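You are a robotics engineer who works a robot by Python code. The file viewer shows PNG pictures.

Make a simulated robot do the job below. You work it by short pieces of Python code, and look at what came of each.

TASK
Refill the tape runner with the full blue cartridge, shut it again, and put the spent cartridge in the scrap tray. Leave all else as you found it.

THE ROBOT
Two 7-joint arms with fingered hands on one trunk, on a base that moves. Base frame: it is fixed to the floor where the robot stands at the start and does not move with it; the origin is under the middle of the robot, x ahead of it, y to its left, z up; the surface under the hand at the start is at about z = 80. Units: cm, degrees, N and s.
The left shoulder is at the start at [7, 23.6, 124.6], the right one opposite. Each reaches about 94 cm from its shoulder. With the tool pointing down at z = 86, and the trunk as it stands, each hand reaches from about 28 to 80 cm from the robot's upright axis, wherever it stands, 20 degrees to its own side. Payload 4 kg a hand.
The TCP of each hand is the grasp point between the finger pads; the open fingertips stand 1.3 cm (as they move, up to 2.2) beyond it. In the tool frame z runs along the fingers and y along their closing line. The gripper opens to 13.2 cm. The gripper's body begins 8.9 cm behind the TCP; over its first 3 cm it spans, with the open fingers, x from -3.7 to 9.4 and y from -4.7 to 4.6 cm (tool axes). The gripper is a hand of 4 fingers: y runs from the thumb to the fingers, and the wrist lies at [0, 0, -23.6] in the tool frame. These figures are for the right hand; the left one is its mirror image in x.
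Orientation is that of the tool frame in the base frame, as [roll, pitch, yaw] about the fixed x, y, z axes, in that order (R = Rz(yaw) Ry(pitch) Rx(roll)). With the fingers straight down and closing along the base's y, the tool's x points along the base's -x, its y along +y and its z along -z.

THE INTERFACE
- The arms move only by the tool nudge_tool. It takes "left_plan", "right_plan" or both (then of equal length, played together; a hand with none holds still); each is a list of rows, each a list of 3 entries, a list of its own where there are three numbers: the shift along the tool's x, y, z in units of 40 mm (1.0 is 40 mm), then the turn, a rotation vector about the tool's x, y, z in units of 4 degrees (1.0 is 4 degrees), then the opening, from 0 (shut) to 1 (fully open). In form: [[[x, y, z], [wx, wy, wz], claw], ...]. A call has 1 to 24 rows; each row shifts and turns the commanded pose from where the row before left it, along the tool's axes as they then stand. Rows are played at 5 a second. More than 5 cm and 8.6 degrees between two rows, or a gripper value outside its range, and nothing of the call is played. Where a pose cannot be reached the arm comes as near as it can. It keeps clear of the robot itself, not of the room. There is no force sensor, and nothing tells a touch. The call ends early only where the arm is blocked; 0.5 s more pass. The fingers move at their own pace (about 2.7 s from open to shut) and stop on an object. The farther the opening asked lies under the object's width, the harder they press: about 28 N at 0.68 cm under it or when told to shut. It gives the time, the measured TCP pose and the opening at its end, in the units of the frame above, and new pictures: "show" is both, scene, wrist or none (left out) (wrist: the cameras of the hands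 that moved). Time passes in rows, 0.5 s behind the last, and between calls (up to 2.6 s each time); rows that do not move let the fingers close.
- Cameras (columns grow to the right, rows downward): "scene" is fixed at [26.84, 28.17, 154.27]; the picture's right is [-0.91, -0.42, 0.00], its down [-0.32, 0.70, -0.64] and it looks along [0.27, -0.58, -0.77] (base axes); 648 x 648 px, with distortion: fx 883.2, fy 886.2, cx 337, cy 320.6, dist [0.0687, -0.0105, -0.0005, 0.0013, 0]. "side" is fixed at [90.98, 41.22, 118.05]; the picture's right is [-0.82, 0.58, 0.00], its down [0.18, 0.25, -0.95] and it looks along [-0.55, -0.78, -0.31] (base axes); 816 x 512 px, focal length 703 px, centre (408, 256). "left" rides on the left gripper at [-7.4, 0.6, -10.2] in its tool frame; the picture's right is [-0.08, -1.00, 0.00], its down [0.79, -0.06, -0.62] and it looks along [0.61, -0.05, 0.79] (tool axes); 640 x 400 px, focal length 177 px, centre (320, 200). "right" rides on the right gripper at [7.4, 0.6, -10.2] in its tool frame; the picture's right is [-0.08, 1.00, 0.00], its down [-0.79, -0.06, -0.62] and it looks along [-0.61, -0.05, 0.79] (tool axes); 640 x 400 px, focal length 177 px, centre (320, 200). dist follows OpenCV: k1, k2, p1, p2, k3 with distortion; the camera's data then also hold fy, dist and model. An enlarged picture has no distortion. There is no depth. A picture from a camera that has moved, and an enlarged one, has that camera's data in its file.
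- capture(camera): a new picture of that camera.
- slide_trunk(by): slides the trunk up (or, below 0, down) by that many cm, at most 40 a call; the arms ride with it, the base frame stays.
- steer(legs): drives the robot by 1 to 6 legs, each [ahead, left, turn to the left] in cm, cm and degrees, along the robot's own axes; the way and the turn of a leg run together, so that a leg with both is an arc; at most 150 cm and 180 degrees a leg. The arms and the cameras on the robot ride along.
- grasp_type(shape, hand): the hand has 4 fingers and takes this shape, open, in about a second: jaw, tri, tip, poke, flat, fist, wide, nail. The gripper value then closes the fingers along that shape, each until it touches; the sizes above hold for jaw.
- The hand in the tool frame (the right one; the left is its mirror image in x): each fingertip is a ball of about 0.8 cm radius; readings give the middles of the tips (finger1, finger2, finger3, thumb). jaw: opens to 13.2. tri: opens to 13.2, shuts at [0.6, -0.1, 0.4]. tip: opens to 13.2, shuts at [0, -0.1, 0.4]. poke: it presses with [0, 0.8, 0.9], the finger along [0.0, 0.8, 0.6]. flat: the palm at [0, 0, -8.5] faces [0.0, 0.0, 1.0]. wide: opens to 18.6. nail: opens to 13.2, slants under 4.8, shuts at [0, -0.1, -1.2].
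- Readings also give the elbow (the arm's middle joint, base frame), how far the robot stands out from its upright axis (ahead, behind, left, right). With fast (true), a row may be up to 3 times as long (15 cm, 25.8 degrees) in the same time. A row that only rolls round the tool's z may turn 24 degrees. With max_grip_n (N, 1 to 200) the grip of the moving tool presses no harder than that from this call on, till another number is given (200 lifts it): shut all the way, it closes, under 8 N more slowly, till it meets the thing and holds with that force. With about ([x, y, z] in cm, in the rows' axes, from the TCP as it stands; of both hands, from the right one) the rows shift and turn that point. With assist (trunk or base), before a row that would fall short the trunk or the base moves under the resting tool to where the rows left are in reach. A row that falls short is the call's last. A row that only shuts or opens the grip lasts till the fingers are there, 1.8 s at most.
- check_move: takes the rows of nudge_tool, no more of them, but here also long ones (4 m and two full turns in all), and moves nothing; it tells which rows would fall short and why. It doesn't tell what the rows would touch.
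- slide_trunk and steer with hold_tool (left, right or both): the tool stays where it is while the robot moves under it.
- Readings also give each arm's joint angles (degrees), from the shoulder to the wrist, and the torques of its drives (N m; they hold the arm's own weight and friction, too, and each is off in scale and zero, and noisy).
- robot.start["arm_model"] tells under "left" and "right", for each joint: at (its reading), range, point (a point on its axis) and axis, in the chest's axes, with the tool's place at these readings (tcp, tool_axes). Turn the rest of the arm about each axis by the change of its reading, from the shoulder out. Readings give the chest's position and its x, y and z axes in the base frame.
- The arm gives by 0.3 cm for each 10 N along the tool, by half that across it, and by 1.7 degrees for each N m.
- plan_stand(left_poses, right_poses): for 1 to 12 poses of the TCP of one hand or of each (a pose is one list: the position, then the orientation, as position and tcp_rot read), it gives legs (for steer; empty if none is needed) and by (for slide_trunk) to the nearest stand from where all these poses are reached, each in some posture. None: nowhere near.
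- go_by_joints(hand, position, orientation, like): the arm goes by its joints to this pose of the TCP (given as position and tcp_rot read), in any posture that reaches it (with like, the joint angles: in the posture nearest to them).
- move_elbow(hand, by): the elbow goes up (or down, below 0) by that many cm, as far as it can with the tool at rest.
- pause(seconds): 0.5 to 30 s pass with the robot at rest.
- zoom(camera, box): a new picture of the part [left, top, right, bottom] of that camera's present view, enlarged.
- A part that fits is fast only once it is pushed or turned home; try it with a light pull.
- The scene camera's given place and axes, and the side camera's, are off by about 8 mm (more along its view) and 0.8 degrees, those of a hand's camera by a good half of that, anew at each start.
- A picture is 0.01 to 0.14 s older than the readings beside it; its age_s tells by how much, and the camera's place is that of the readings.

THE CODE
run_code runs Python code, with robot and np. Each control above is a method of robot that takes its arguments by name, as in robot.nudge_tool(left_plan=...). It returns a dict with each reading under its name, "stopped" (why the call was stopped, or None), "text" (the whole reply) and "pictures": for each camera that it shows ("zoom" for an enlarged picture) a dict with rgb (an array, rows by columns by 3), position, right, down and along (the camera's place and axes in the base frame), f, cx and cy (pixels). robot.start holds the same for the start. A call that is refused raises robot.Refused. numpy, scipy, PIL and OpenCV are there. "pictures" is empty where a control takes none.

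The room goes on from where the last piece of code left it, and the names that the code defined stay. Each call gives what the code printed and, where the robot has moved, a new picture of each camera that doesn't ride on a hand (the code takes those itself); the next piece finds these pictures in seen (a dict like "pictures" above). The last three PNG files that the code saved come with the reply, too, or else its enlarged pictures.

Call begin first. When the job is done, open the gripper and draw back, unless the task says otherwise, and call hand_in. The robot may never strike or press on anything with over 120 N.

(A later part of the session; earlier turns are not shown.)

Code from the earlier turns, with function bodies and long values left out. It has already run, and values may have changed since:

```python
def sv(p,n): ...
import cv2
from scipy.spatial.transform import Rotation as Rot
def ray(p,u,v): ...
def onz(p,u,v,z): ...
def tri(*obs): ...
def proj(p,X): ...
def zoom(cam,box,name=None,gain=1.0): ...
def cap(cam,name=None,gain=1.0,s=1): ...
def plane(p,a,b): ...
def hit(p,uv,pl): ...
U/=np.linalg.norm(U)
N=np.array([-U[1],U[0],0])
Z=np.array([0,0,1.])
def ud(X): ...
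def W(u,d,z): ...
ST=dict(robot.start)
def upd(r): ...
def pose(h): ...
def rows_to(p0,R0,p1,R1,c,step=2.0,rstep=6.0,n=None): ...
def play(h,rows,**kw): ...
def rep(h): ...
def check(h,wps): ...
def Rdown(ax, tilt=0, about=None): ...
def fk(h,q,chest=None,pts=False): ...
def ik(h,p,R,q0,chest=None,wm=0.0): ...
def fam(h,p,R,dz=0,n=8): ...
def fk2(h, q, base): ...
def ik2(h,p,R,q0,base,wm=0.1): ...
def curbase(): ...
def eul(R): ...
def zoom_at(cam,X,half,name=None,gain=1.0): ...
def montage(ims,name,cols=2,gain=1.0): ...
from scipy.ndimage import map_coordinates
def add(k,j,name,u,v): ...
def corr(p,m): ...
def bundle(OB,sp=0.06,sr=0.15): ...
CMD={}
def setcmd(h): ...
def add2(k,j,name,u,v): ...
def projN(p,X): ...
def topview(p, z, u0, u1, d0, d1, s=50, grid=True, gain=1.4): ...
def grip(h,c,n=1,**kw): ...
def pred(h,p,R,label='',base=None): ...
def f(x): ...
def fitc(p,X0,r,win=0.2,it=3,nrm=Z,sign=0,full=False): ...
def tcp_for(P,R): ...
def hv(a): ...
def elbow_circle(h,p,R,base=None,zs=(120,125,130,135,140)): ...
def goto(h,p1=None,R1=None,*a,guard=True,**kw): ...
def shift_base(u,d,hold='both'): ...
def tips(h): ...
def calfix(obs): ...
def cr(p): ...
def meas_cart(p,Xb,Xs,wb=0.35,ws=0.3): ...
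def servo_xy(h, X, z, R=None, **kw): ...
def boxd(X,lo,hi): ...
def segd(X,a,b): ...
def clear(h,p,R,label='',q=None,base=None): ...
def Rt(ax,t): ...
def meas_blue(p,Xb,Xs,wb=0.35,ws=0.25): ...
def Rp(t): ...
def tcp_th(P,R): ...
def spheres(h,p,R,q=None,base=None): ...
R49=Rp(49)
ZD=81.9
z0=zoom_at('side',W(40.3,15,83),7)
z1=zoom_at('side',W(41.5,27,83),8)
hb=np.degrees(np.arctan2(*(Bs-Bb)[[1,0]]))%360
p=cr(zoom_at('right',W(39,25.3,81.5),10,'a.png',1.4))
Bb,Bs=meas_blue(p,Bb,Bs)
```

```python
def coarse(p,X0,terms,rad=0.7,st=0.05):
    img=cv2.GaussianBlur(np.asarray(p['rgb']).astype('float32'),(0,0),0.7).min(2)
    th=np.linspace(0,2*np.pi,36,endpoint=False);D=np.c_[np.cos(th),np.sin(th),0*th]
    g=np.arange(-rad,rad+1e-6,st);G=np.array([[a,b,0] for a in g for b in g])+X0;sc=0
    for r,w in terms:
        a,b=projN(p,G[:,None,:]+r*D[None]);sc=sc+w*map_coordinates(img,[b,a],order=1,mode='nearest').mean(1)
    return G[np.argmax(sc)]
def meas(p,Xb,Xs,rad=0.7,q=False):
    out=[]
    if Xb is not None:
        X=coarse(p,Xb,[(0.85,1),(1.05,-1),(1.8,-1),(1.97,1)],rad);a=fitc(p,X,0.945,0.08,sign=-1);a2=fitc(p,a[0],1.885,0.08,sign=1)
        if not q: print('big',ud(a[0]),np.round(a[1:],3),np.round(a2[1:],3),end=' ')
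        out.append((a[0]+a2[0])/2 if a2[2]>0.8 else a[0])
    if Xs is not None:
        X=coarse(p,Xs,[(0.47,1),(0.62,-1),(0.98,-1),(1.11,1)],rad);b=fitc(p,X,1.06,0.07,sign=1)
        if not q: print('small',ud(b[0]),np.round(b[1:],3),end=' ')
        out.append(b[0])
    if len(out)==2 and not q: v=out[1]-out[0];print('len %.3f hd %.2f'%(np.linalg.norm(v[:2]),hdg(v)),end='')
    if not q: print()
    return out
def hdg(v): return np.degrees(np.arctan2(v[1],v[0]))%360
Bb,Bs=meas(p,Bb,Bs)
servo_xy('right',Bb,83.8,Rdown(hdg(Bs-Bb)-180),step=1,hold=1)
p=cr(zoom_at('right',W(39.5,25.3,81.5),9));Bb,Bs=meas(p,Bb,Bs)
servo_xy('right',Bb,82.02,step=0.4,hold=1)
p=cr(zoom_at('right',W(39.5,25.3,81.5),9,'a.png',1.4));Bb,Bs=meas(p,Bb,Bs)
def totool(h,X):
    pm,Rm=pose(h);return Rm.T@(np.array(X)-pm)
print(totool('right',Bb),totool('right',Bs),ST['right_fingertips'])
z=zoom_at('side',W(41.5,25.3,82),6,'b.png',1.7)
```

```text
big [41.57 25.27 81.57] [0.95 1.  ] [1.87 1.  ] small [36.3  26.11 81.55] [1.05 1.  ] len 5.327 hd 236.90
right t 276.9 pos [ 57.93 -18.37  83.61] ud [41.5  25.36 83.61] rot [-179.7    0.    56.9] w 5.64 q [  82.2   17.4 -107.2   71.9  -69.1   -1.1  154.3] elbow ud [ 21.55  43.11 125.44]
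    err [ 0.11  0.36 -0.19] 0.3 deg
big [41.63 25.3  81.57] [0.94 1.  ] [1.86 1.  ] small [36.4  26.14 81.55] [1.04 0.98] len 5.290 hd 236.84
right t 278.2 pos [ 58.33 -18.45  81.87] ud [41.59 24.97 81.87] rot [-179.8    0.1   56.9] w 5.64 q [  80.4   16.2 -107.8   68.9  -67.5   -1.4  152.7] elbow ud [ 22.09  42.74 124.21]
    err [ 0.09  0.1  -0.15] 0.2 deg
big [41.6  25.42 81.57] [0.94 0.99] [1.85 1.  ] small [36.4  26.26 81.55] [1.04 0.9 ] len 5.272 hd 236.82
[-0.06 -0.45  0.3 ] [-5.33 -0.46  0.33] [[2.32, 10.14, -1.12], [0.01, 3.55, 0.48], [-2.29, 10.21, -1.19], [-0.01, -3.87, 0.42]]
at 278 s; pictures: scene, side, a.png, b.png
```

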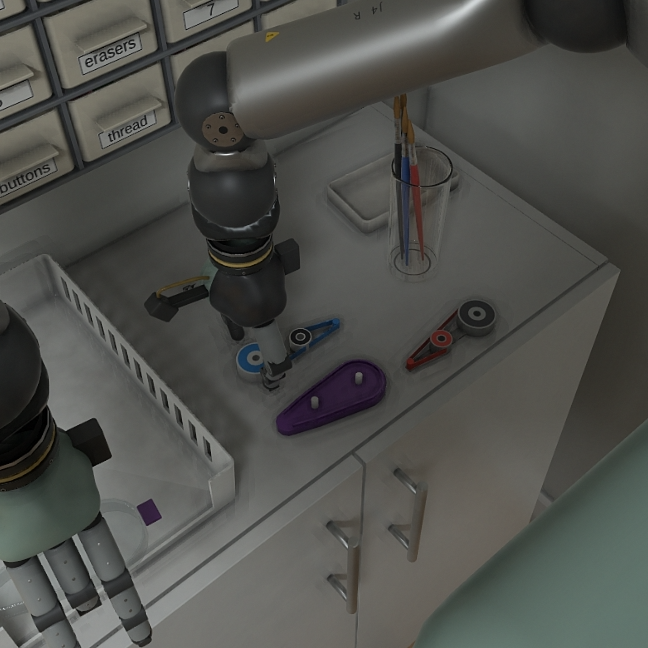

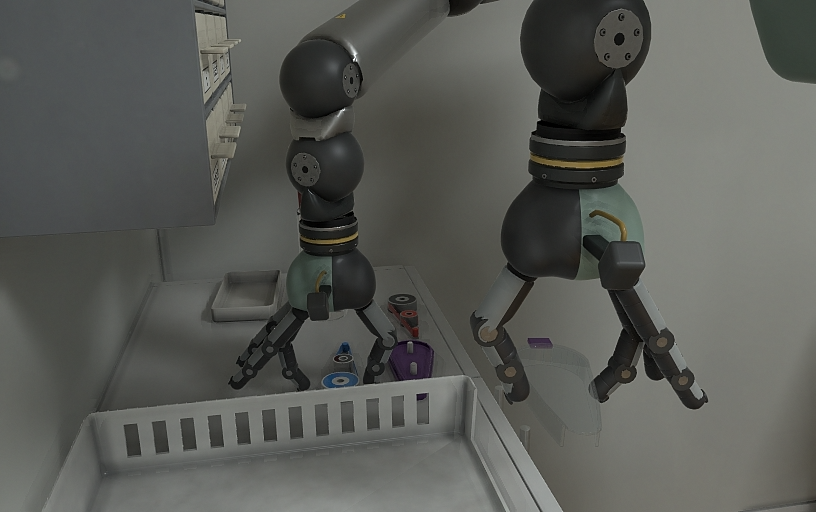

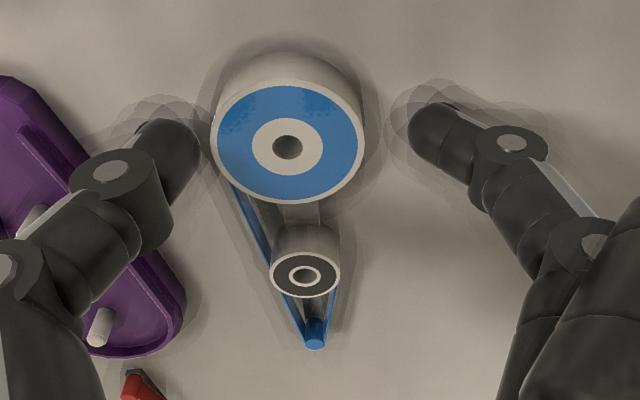

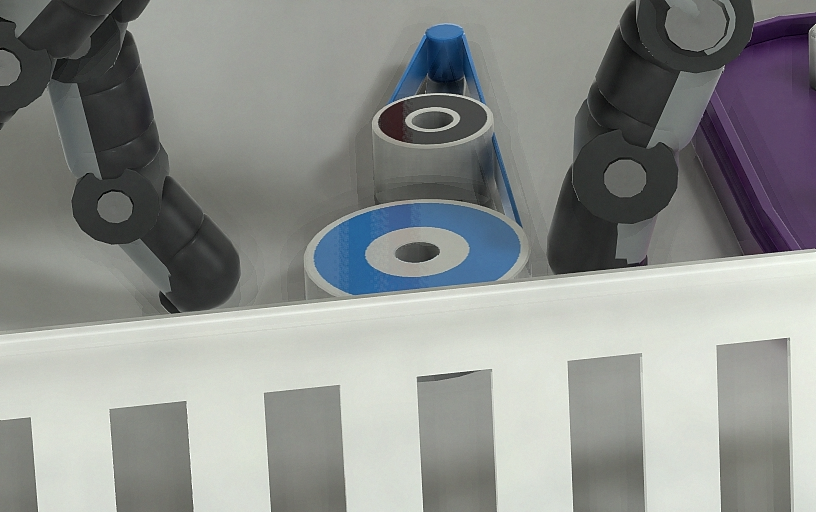

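```python
servo_xy('right',Bb,82.02,step=0.15,hold=1)
p=cr(zoom_at('right',W(39.5,25.3,81.5),9));Bb,Bs=meas(p,Bb,Bs);print(totool('right',Bb),totool('right',Bs))
grip('right',0.0,5,max_grip_n=9)
p=cr(zoom_at('right',W(39.5,25.3,81.5),9));Bb,Bs=meas(p,Bb,Bs);print(totool('right',Bb),totool('right',Bs))
goto('right',CMD['right'][0]+1.0*Z,step=0.25,q=True)
goto('right',W(40.5,27,89.5),step=1,hold=1)
def inhand(name=None):
    pm,Rm=pose('right');p=cr(zoom_at('right',pm+Rm@[-2,0,0.5],8,name,1.4))
    a,b=meas(p,pm+Rm@[0,-0.1,0.47],pm+Rm@[-5.35,-0.1,0.47]);print('   tool',totool('right',a),totool('right',b));return p,a,b
p,a,b=inhand('a.png')
z=zoom_at('side',W(39,27,88.5),7,'b.png',1.7)
```

```text
right t 279.4 pos [ 57.95 -18.32  81.9 ] ud [41.55 25.37 81.9 ] rot [-179.8    0.    56.9] w 5.64 q [  80.4   16.5 -107.7   69.8  -67.6   -1.8  153.2] elbow ud [ 21.98  42.79 124.34]
    err [ 0.05  0.13 -0.12] 0.2 deg
big [41.69 25.25 81.57] [0.94 1.  ] [1.86 0.99] small [36.47 26.09 81.55] [1.04 0.98] len 5.284 hd 236.93
[0.16 0.09 0.33] [-5.13  0.09  0.35]
right c 0.000 w 3.68 [[2.29, 8.2, 0.2], [-0.02, 2.64, 0.49], [-2.32, 8.48, 0.09], [-0.05, -2.9, 0.35]]
big [41.6  25.21 81.57] [0.94 1.  ] [1.86 0.92] small [36.4  26.13 81.55] [1.04 0.96] len 5.282 hd 235.96
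[0.06 0.16 0.33] [-5.22  0.08  0.35]
right t 284.4 pos [ 56.   -18.36  89.39] ud [40.72 27.13 89.39] rot [-179.9   -0.2   56.9] w 3.68 q [  87.3   22.7 -104.1   83.4  -74.5   -0.7  159.7] elbow ud [ 18.28  43.35 128.52]
    err [ 0.22  0.13 -0.11] 0.2 deg
big [40.35 27.09 88.92] [0.96 0.99] [1.9  0.88] small [35.09 28.03 88.9 ] [1.06 0.97] len 5.348 hd 235.84
   tool [-0.36  0.1   0.47] [-5.71 -0.    0.47]
at 284 s; pictures: scene, side, a.png, b.png
```

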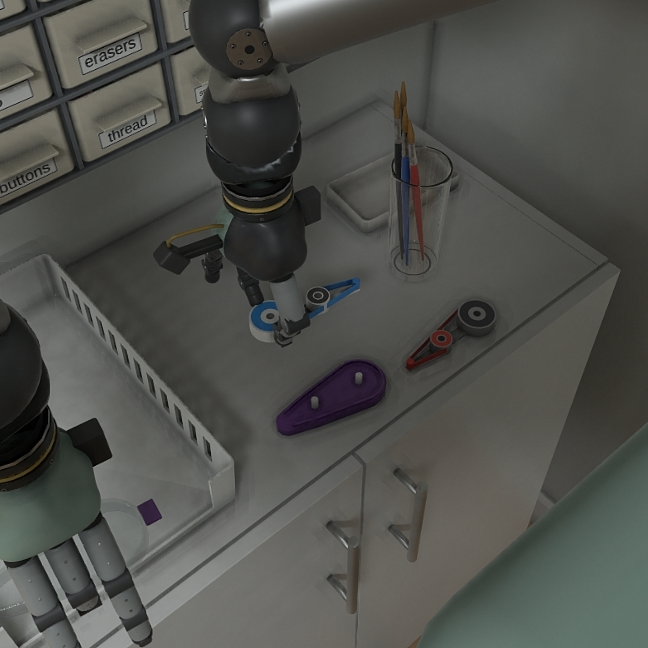

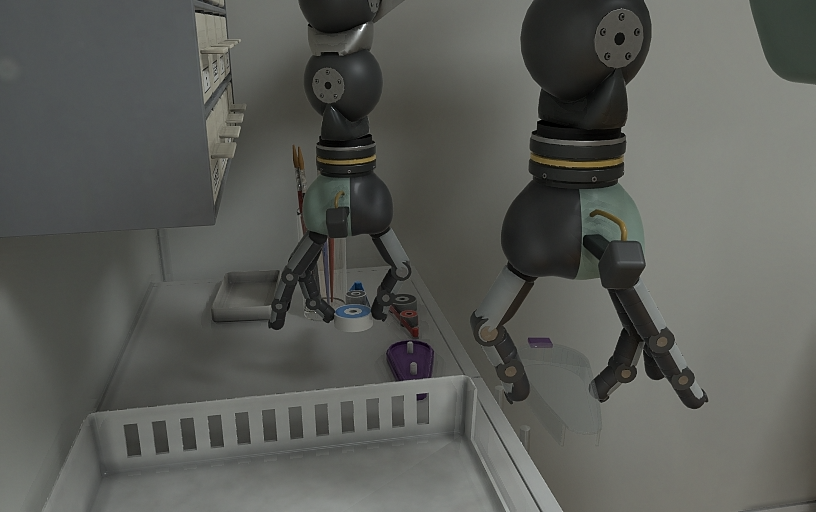

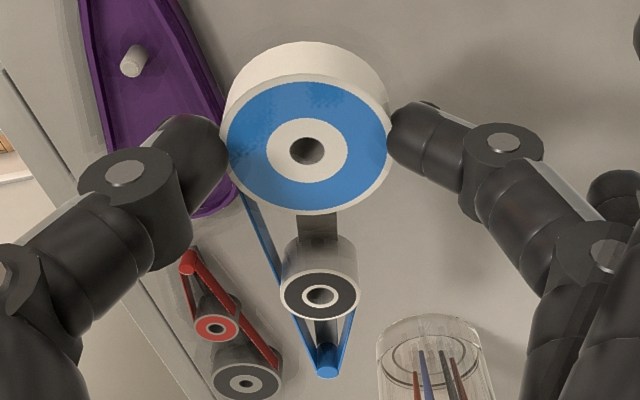

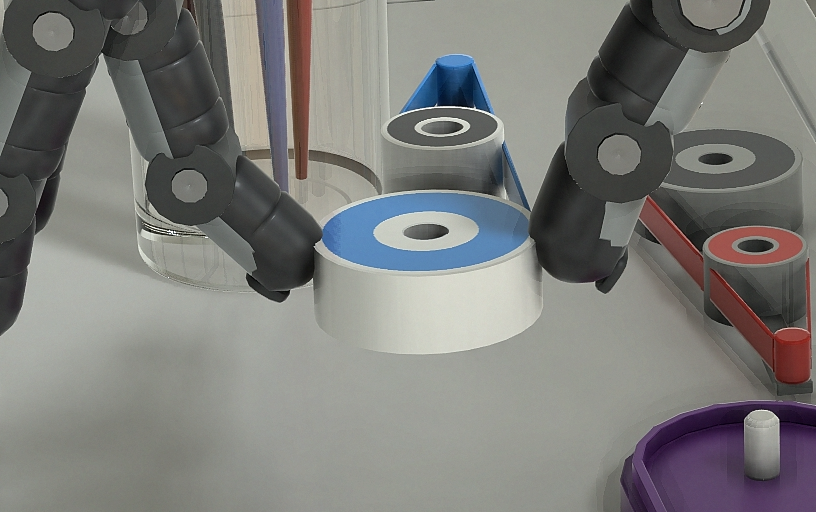

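```python
for k in range(2):
    upd(robot.pause(seconds=1.5));p,a,b=inhand('a.png');print(ST['right_gripper_width'],ST['right_fingertips'][1],ST['right_fingertips'][3])
```

```text
big [40.36 27.08 88.9 ] [0.96 1.  ] [1.91 0.9 ] small [35.09 28.02 88.88] [1.06 0.99] len 5.355 hd 235.85
   tool [-0.37  0.09  0.47] [-5.72 -0.01  0.47]
3.68 [-0.02, 2.64, 0.49] [-0.05, -2.9, 0.35]
big [40.36 27.08 88.9 ] [0.96 1.  ] [1.91 0.91] small [35.09 28.02 88.88] [1.06 0.97] len 5.353 hd 235.84
   tool [-0.36  0.09  0.47] [-5.71 -0.01  0.47]
3.68 [-0.02, 2.64, 0.49] [-0.05, -2.9, 0.35]
at 287 s; pictures: scene, side, a.png
```

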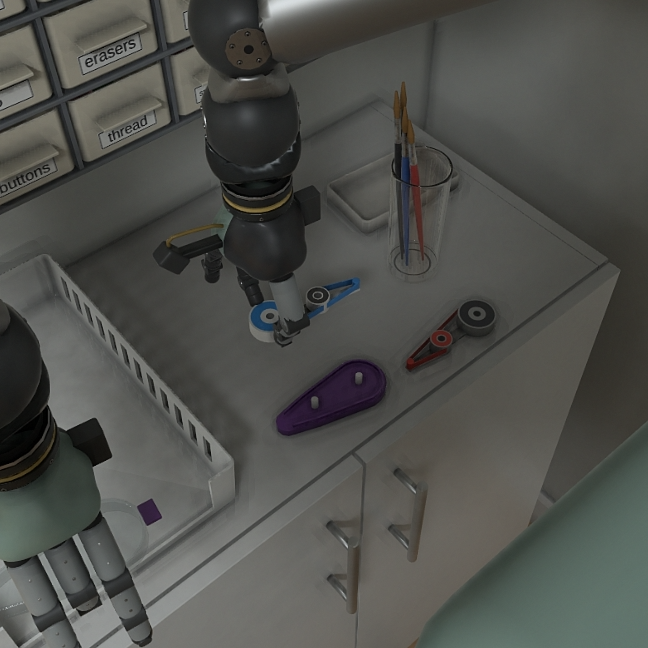

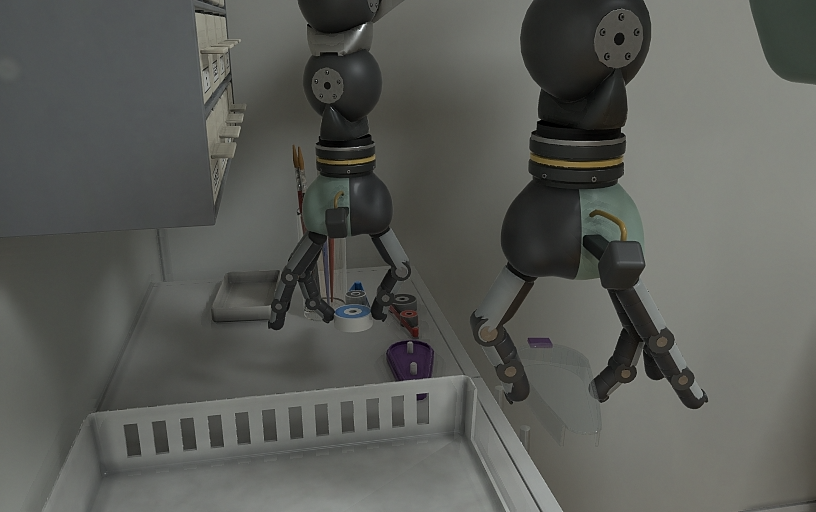

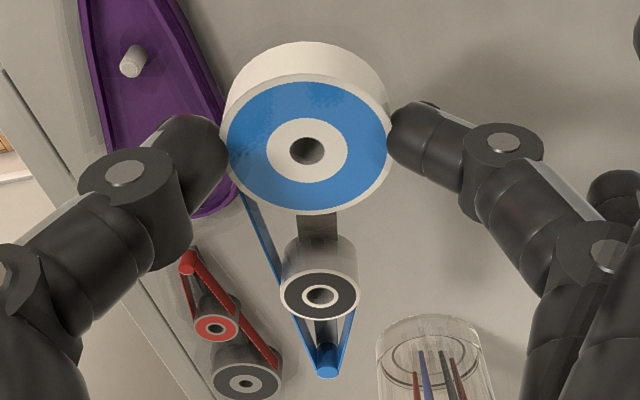

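```python
PS=zoom_at('scene',W(38,34,81.5),5,'a.png',1.7);PD=zoom_at('side',W(38,34,82),5,'b.png',1.7)
goto('right',W(38,29.5,89.5),Rdown(150),step=1,rstep=5,q=True)
goto('right',W(35.2,30.5,87.5),Rdown(238),step=1,rstep=5,hold=1)
p,a,b=inhand()
PR=zoom_at('right',W(38,34,82),8,'c.png',1.5)
```

```text
right t 295.7 pos [ 50.7  -21.98  87.42] ud [35.26 30.5  87.42] rot [ 179.9   -0.2 -121.7] w 3.7 q [ 100.6   26.4 -128.1   96.8  -56.     5.5  -13.6] elbow ud [ 15.61  44.44 134.67]
    err [ 0.06 -0.   -0.08] 0.4 deg
big [35.54 30.47 86.95] [0.95 1.  ] [1.89 0.84] small [40.67 29.65 86.93] [1.03 0.77] len 5.204 hd 56.93
   tool [-0.28  0.01  0.47] [-5.48 -0.11  0.47]
at 296 s; pictures: scene, side, a.png, b.png, c.png
```

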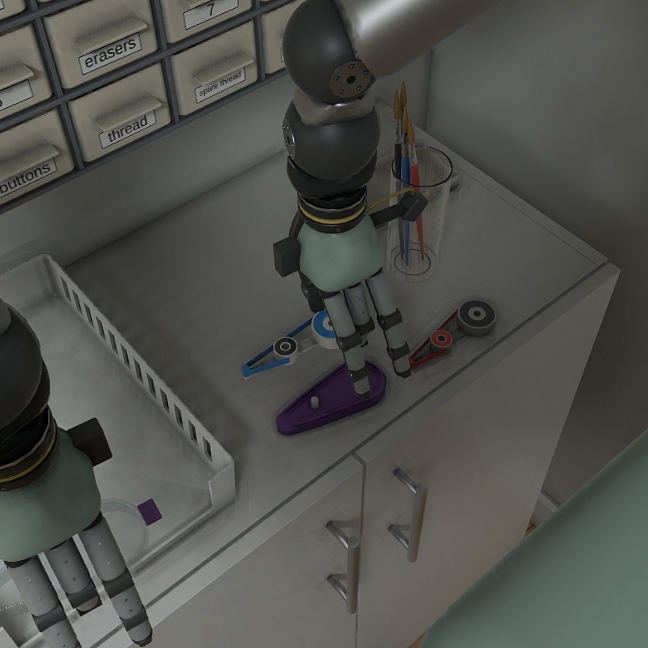

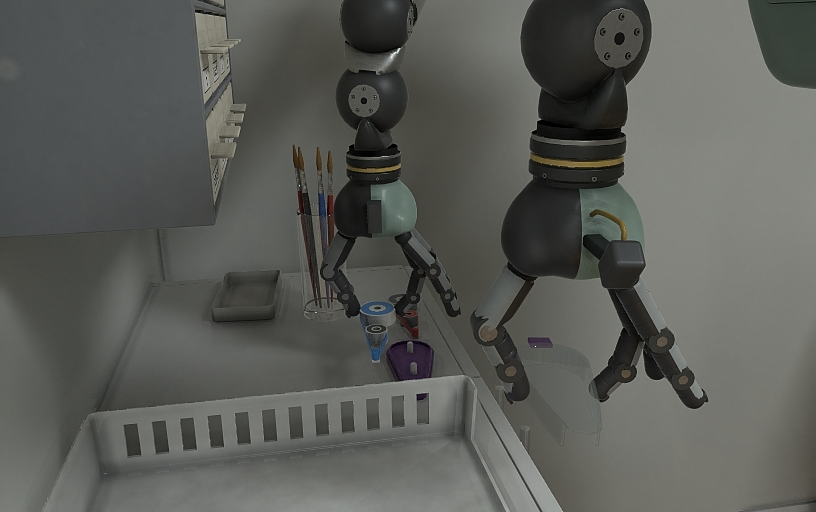

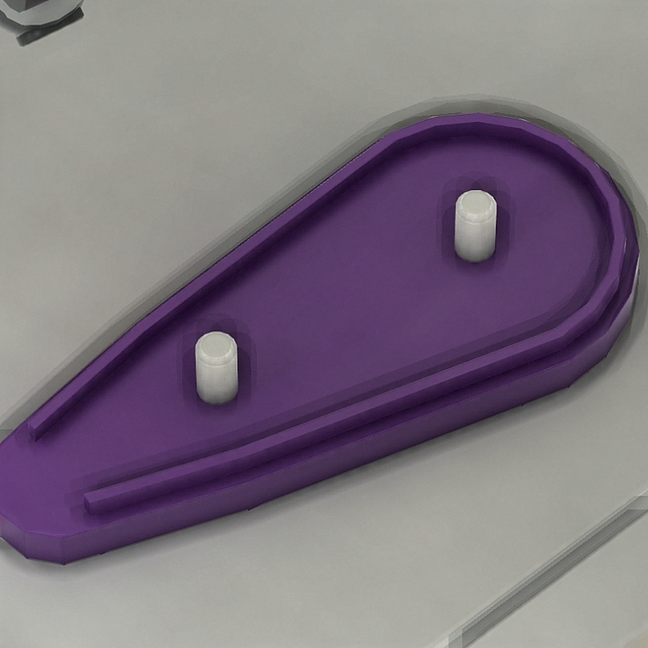

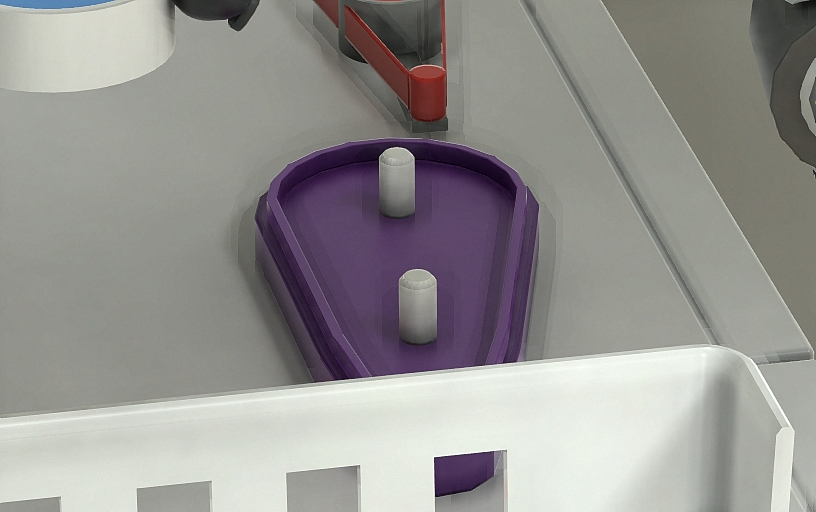

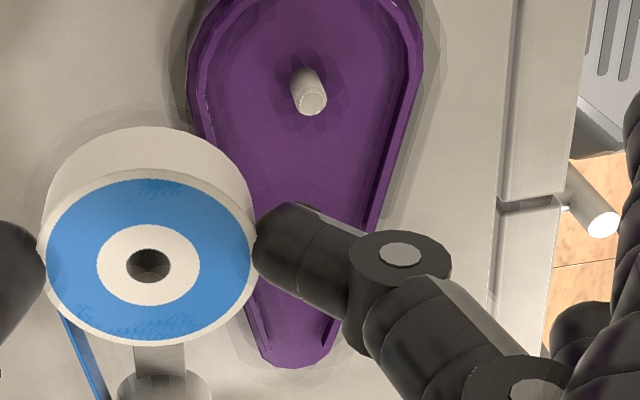

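```python
P1,e1=tri((cr(PS),476,205),(cr(PD),397,153));P2,e2=tri((cr(PS),216,347),(cr(PD),417,275))
print('pins',ud(P1),e1,ud(P2),e2,np.linalg.norm(P2-P1),hdg(P2-P1))
print('pin by wrist',ud(onz(cr(PR),312,101,P1[2])))
def tri_cart(Xb,Xs,cams=('scene','side'),save=None,rad=0.5):
    obs=[[],[]];ims=[]
    for c in cams:
        p=cr(zoom_at(c,(Xb+Xs)/2,5.5 if c in('scene','side') else 8));print(c,end=': ')
        a,b=meas(p,Xb,Xs,rad)
        im=np.clip(np.asarray(p['rgb'])*1.5,0,255).astype('uint8').copy()
        for k,(X,r) in enumerate(((a,0.945),(b,1.06))):
            obs[k].append((p,*proj(p,X)))
            th=np.linspace(0,2*np.pi,24,endpoint=False);u,v=projN(p,X+r*np.c_[np.cos(th),np.sin(th),0*th])
            for x,y in zip(u,v): cv2.circle(im,(int(round(x)),int(round(y))),1,(255,0,0),-1)
        ims.append(im)
    (A,ea),(B,eb)=tri(*obs[0]),tri(*obs[1])
    v=B-A;print('=> big',ud(A),ea,'small',ud(B),eb,'len %.3f hd %.2f pitch %.2f'%(np.linalg.norm(v),hdg(v),np.degrees(np.arcsin(v[2]/np.linalg.norm(v)))))
    if save: montage(ims,save,2)
    return A,B
goto('right',W(35.0,34.3,85.6),Rdown(238.5),step=0.8,hold=2)
p,a,b=inhand()
A,B=tri_cart(a,b,save='a.png')
```

```text
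pins [35.18 34.34 82.22] [0.03, 0.03] [40.47 33.7  82.23] [0.03, 0.03] 5.331804581475752 59.04795891745577
pin by wrist [35.1  34.34 82.22]
right t 297.4 pos [ 47.11 -20.82  85.41] ud [34.86 34.25 85.41] rot [ 180.    -0.1 -121.3] w 3.7 q [  96.4   30.2 -125.2  102.7  -57.7   -1.5  -12.5] elbow ud [ 13.59  45.31 132.34]
    err [-0.14 -0.05 -0.19] 0.2 deg
big [35.19 34.2  84.94] [0.96 1.  ] [1.9  0.71] small [40.34 33.42 84.93] [1.04 0.76] len 5.206 hd 57.32
   tool [-0.34 -0.01  0.47] [-5.55 -0.13  0.47]
scene: big [35.07 34.06 84.94] [0.94 0.66] [1.9 0.7] small [40.42 33.36 84.93] [1.07 1.  ] len 5.389 hd 58.51
side: big [34.63 34.26 84.94] [0.98 0.51] [1.99 0.37] small [40.32 33.4  84.93] [1.09 0.51] len 5.752 hd 57.44
=> big [35.19 34.16 85.18] [0.02, 0.02] small [40.44 33.38 84.99] [0.01, 0.01] len 5.317 hd 57.49 pitch -2.01
at 297 s; pictures: scene, side, a.png
```

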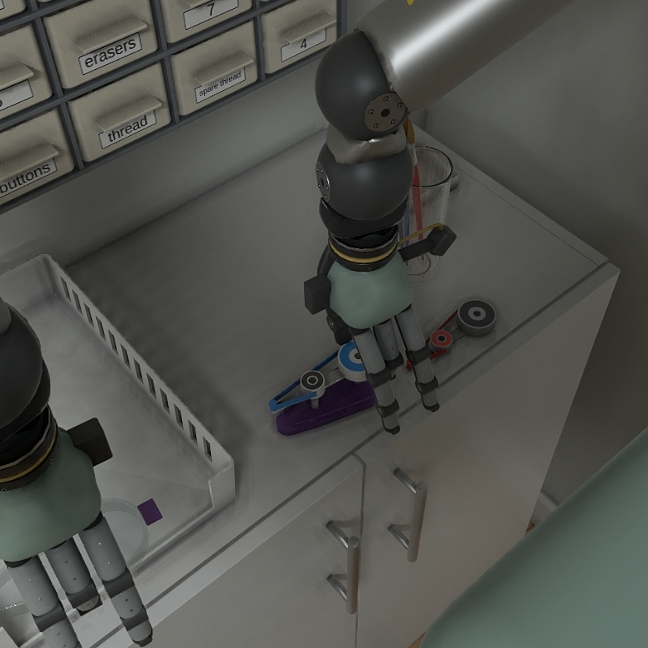

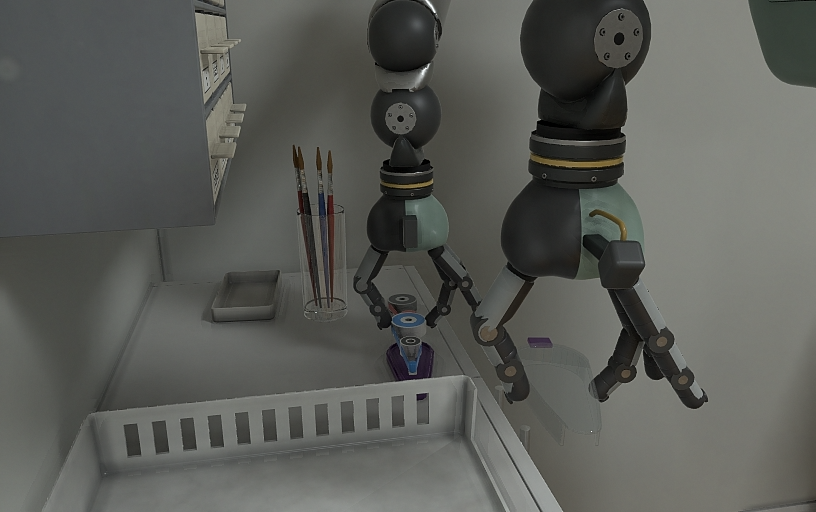

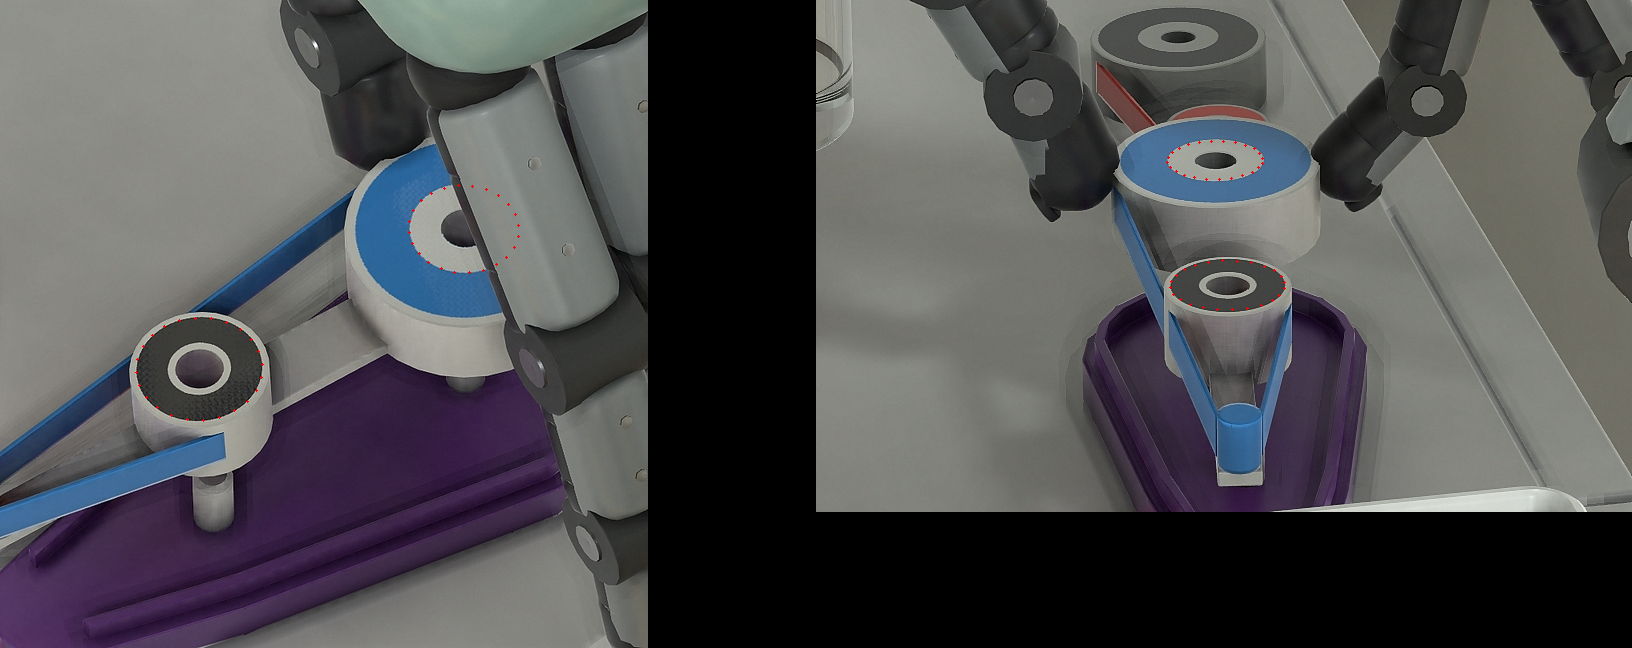

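```python
def align(A,B,ztop,pitch=True,gain=1.0,**kw):
    v=B-A;dy=((hdg(P2-P1)-hdg(v)+180)%360-180)*gain;pt=np.degrees(np.arcsin(v[2]/np.linalg.norm(v)))*gain if pitch else 0
    dR=Rot.from_euler('z',dy,degrees=True).as_matrix()@Rot.from_rotvec(hv(hdg(v)+90)*pt,degrees=True).as_matrix()
    M=(A+B)/2;T=(P1+P2)/2;T=M+(T-M)*gain;T[2]=ztop
    pc,Rc=CMD['right'];goto('right',T+dR@(pc-M),dR@Rc,**kw)
    return T+dR@(A-M),T+dR@(B-M)
A,B=align(A,B,84.25,step=0.3,rstep=0.8,hold=2,q=True)
A,B=tri_cart(A,B,save='a.png')
print('err big',ud(A)-ud(P1),'small',ud(B)-ud(P2))
```

```text
scene: big [35.22 34.41 84.25] [0.95 0.72] [1.89 0.66] small [40.53 33.74 84.25] [1.06 1.  ] len 5.343 hd 58.82
side: big [35.21 34.39 84.25] [0.95 0.98] [1.88 0.91] small [40.52 33.73 84.25] [1.06 1.  ] len 5.351 hd 58.87
=> big [35.22 34.4  84.25] [0.01, 0.01] small [40.52 33.73 84.25] [0.01, 0.01] len 5.345 hd 58.85 pitch -0.01
err big [0.04 0.05 2.03] small [0.05 0.03 2.02]
at 299 s; pictures: scene, side, a.png
```

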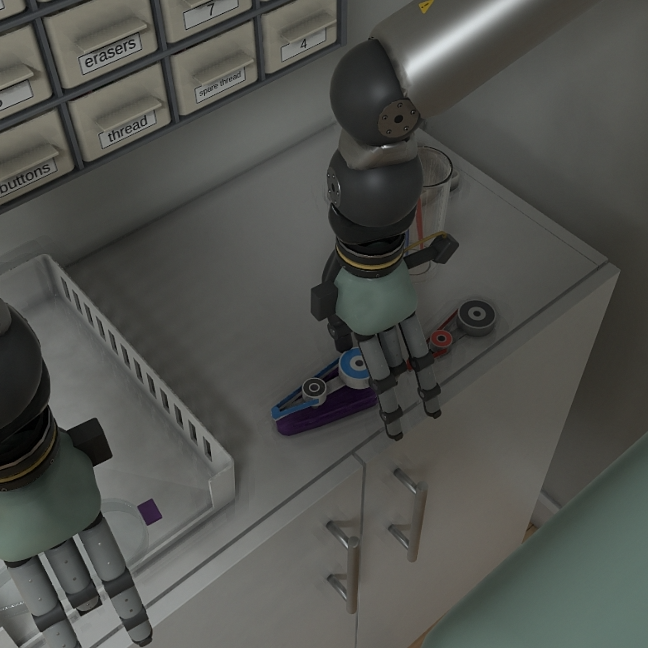

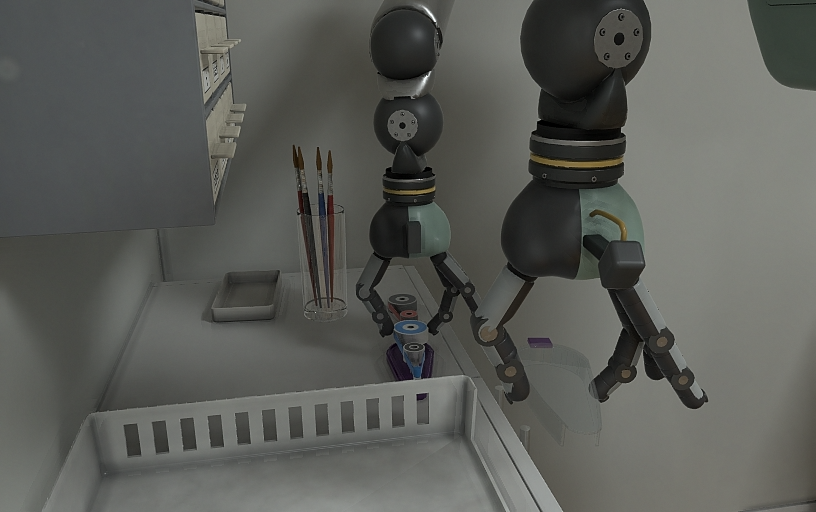

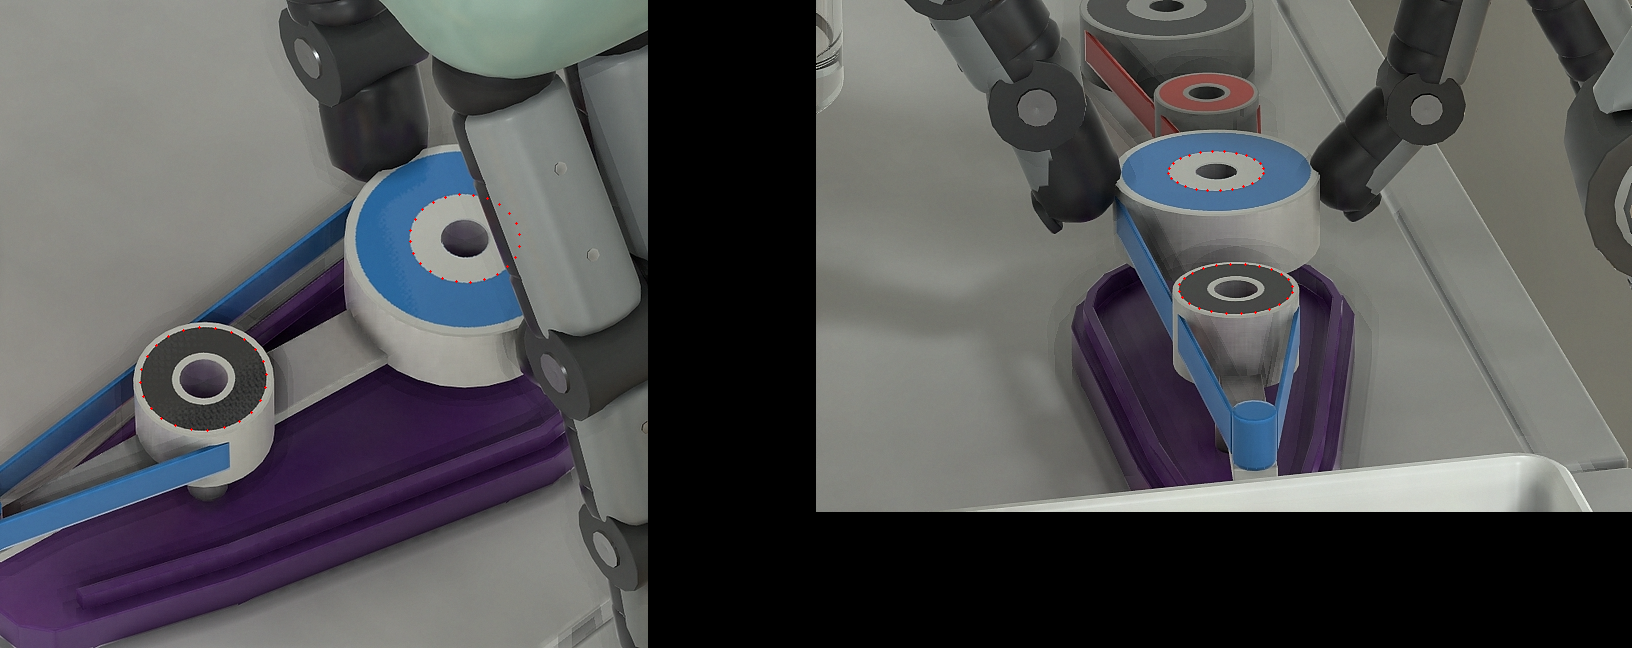

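```python
A,B=align(A,B,84.0,pitch=False,step=0.1,hold=1,q=True)
A,B=tri_cart(A,B,rad=0.3);print('err big',ud(A)-ud(P1),'small',ud(B)-ud(P2))
goto('right',CMD['right'][0]-0.55*Z,step=0.1,hold=1,q=True)
A,B=tri_cart(A-0.55*Z,B-0.55*Z,save='a.png');print('err big',ud(A)-ud(P1),'small',ud(B)-ud(P2))
```

```text
scene: big [35.13 34.35 84.  ] [0.95 0.7 ] [1.89 0.69] small [40.42 33.67 84.  ] [1.06 1.  ] len 5.336 hd 58.63
side: big [35.09 34.35 84.  ] [0.94 0.99] [1.88 0.84] small [40.36 33.7  84.  ] [1.06 1.  ] len 5.319 hd 58.88
=> big [35.13 34.35 84.02] [0.01, 0.01] small [40.43 33.68 84.03] [0.0, 0.0] len 5.345 hd 58.81 pitch 0.19
err big [-0.05  0.01  1.8 ] small [-0.04 -0.02  1.8 ]
scene: big [35.08 34.23 83.47] [0.95 0.73] [1.88 0.68] small [40.36 33.54 83.48] [1.06 1.  ] len 5.331 hd 58.50
side: big [34.89 34.32 83.47] [0.94 0.98] [1.86 0.69] small [40.11 33.69 83.48] [1.05 0.94] len 5.257 hd 59.02
=> big [35.13 34.28 83.57] [0.01, 0.01] small [40.44 33.62 83.65] [0.0, 0.0] len 5.345 hd 58.91 pitch 0.78
err big [-0.04 -0.06  1.36] small [-0.03 -0.08  1.42]
at 301 s; pictures: scene, side, a.png
```

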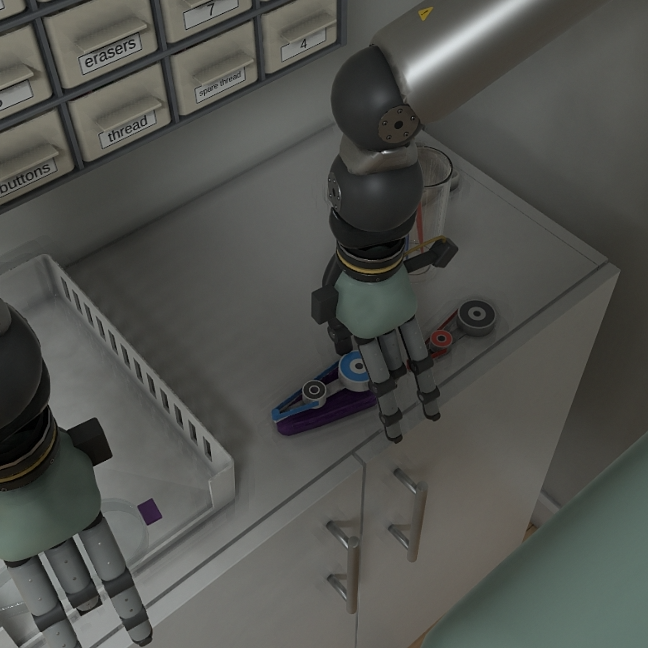

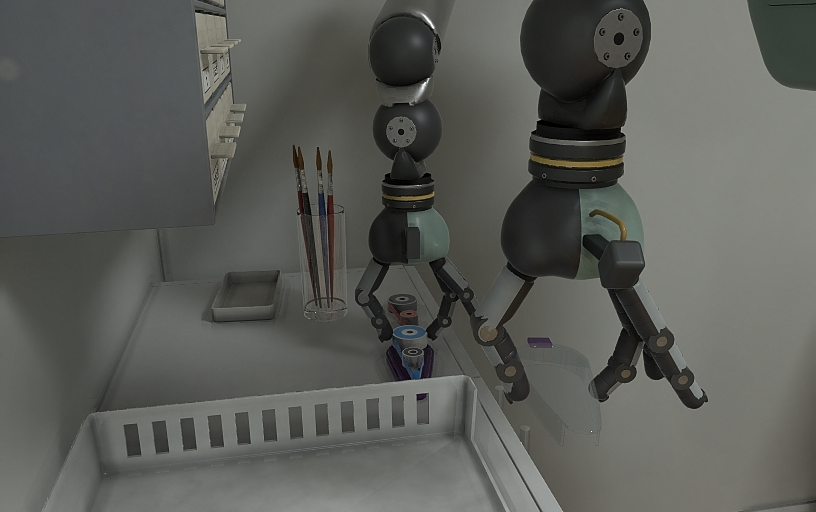

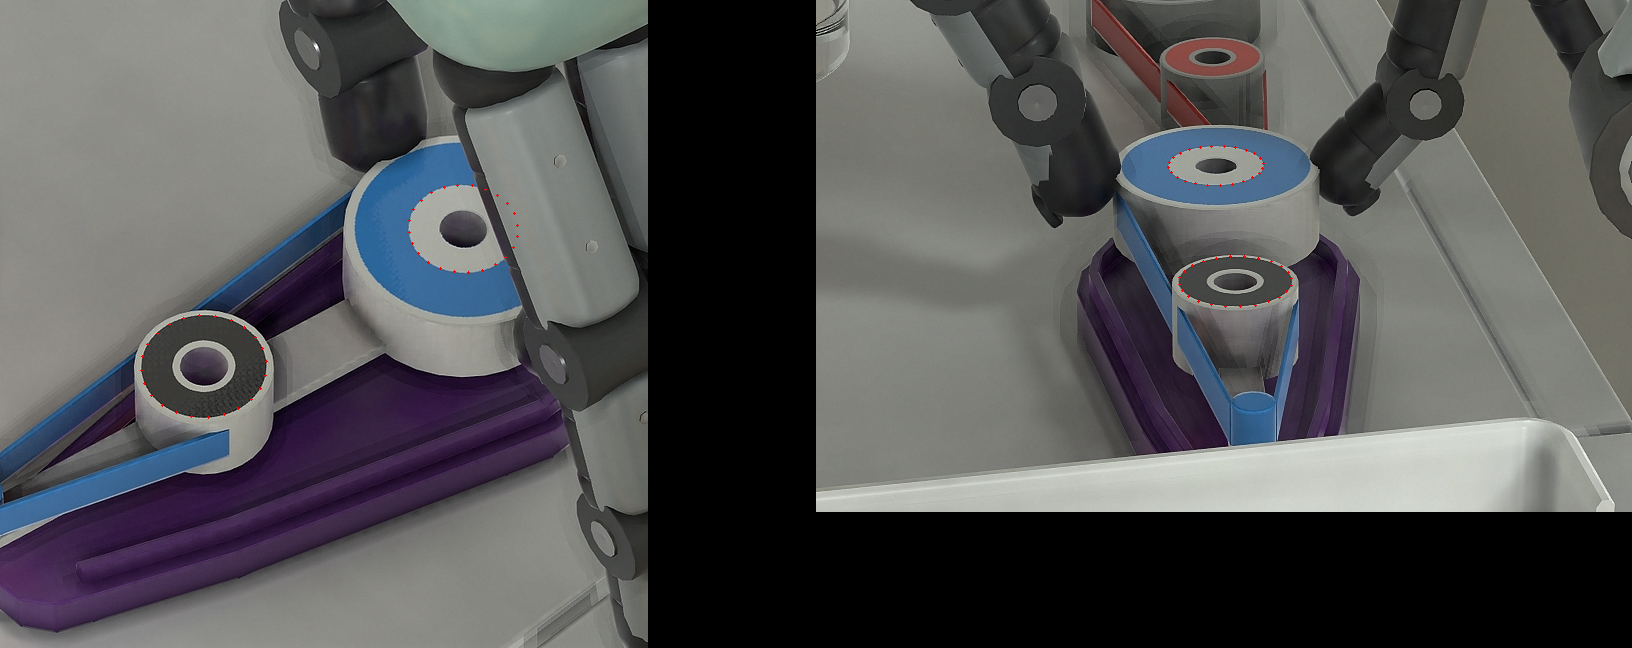

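```python
goto('right',CMD['right'][0]+0.07*N+0.04*U-0.1*Z,step=0.1,q=True)
goto('right',CMD['right'][0]-0.45*Z,step=0.1,hold=1,q=True)
A,B=tri_cart(A-0.55*Z,B-0.55*Z);print('err big',ud(A)-ud(P1),'small',ud(B)-ud(P2))
if abs(A[2]-B[2])<0.25:
    dz=A[2]-82.46
    goto('right',CMD['right'][0]-dz*Z,step=0.1,hold=1,q=True)
    A,B=tri_cart(A-dz*Z,B-dz*Z,save='a.png');print('err big',ud(A)-ud(P1),'small',ud(B)-ud(P2))
```

```text
scene: big [35.25 34.36 83.02] [0.95 0.78] [1.89 0.66] small [40.58 33.73 83.1 ] [1.06 1.  ] len 5.366 hd 59.23
side: big [35.28 34.32 83.02] [0.95 0.94] [1.88 0.89] small [40.72 33.64 83.1 ] [1.06 0.99] len 5.483 hd 58.82
=> big [35.23 34.33 83.  ] [0.01, 0.01] small [40.54 33.67 83.  ] [0.01, 0.01] len 5.346 hd 58.87 pitch 0.07
err big [ 0.06 -0.01  0.78] small [ 0.07 -0.03  0.77]
scene: big [35.23 34.33 82.46] [0.95 0.76] [1.89 0.63] small [40.53 33.65 82.47] [1.06 1.  ] len 5.345 hd 58.67
side: big [35.19 34.33 82.46] [0.95 0.99] [1.88 0.91] small [40.5  33.66 82.47] [1.06 1.  ] len 5.356 hd 58.78
=> big [35.24 34.33 82.48] [0.01, 0.01] small [40.54 33.65 82.49] [0.0, 0.0] len 5.346 hd 58.74 pitch 0.08
err big [ 0.06 -0.02  0.26] small [ 0.07 -0.05  0.26]
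at 305 s; pictures: scene, side, a.png
```

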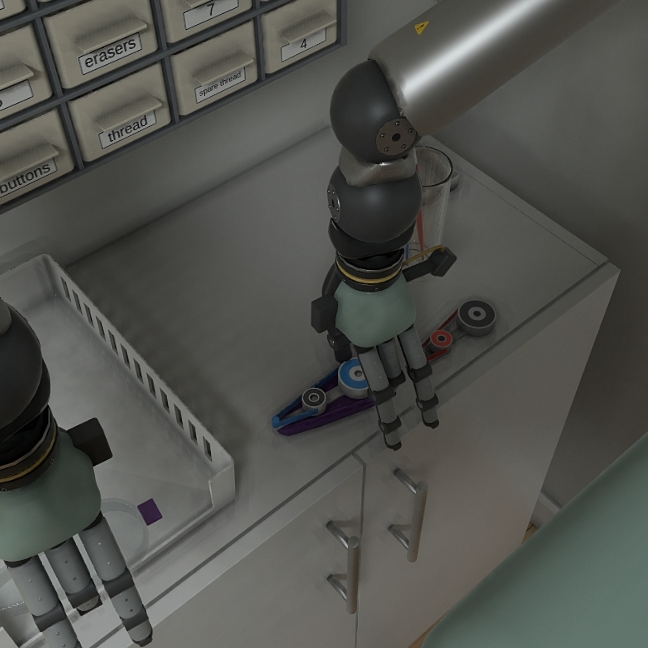

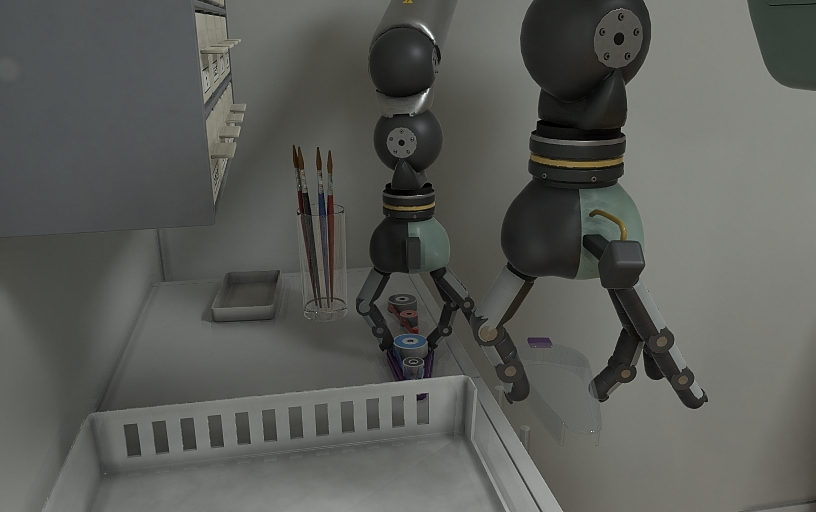

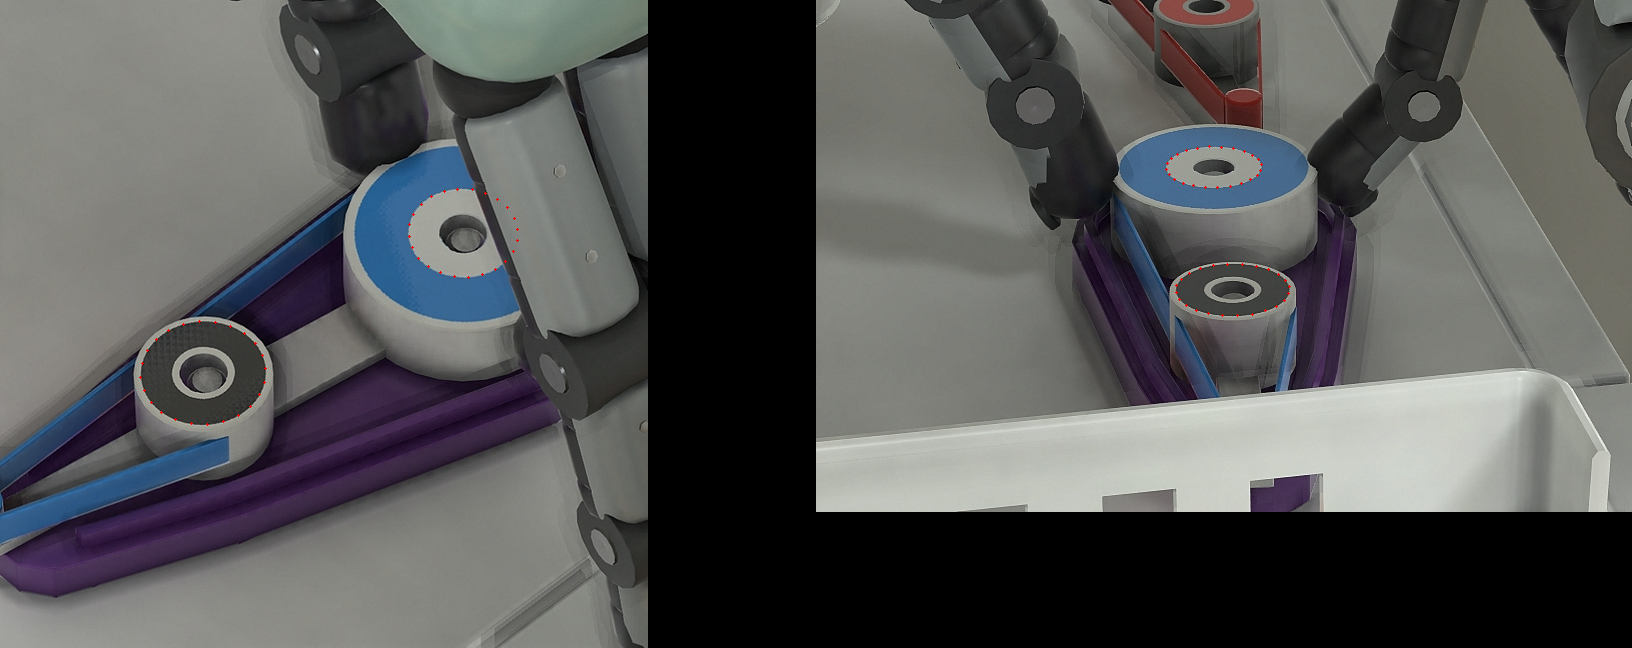

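```python
goto('right',CMD['right'][0]-0.06*Z,step=0.1,q=True)
grip('right',0.42,3)
goto('right',CMD['right'][0]+4*Z,step=0.8,q=True)
goto('right',W(23,38,91),Rdown(236),step=1.5,hold=1)
A,B=tri_cart(A,B,rad=0.3)
PS2=zoom_at('scene',W(38.6,34,81.5),7.2,'a.png',1.7);PD2=zoom_at('side',W(38,34,82),5,'b.png',1.7)
# has the base moved? compare purple masks with the bare-base picture
def rect(p,z): return topview(cr(p),z,31,46,30,38.5,50,grid=False,gain=1.7)
montage([rect(PS,80.82),rect(PS2,80.82)],'c.png',1)
```

```text
right c 0.420 w 5.44 [[2.36, 10.02, -0.94], [-0.02, 3.59, 0.6], [-2.26, 9.78, -0.8], [-0.01, -3.71, 0.31]]
right t 311.6 pos [ 38.76 -29.97  91.  ] ud [23.1  38.15 91.  ] rot [ 180.     0.3 -123.8] w 5.44 q [ 102.5   54.  -122.7  114.8  -66.2   -2.6  -22.3] elbow ud [  2.73  53.98 133.91]
    err [0.1  0.15 0.  ] 0.4 deg
scene: big [35.26 34.39 82.48] [0.95 1.  ] [1.88 1.  ] small [40.55 33.68 82.49] [1.06 1.  ] len 5.332 hd 58.39
side: big [35.27 34.35 82.48] [0.94 0.98] [1.88 0.94] small [40.56 33.67 82.49] [1.06 1.  ] len 5.331 hd 58.53
=> big [35.25 34.37 82.46] [0.01, 0.01] small [40.54 33.67 82.48] [0.01, 0.01] len 5.338 hd 58.49 pitch 0.14
at 312 s; pictures: scene, side, a.png, b.png, c.png
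```

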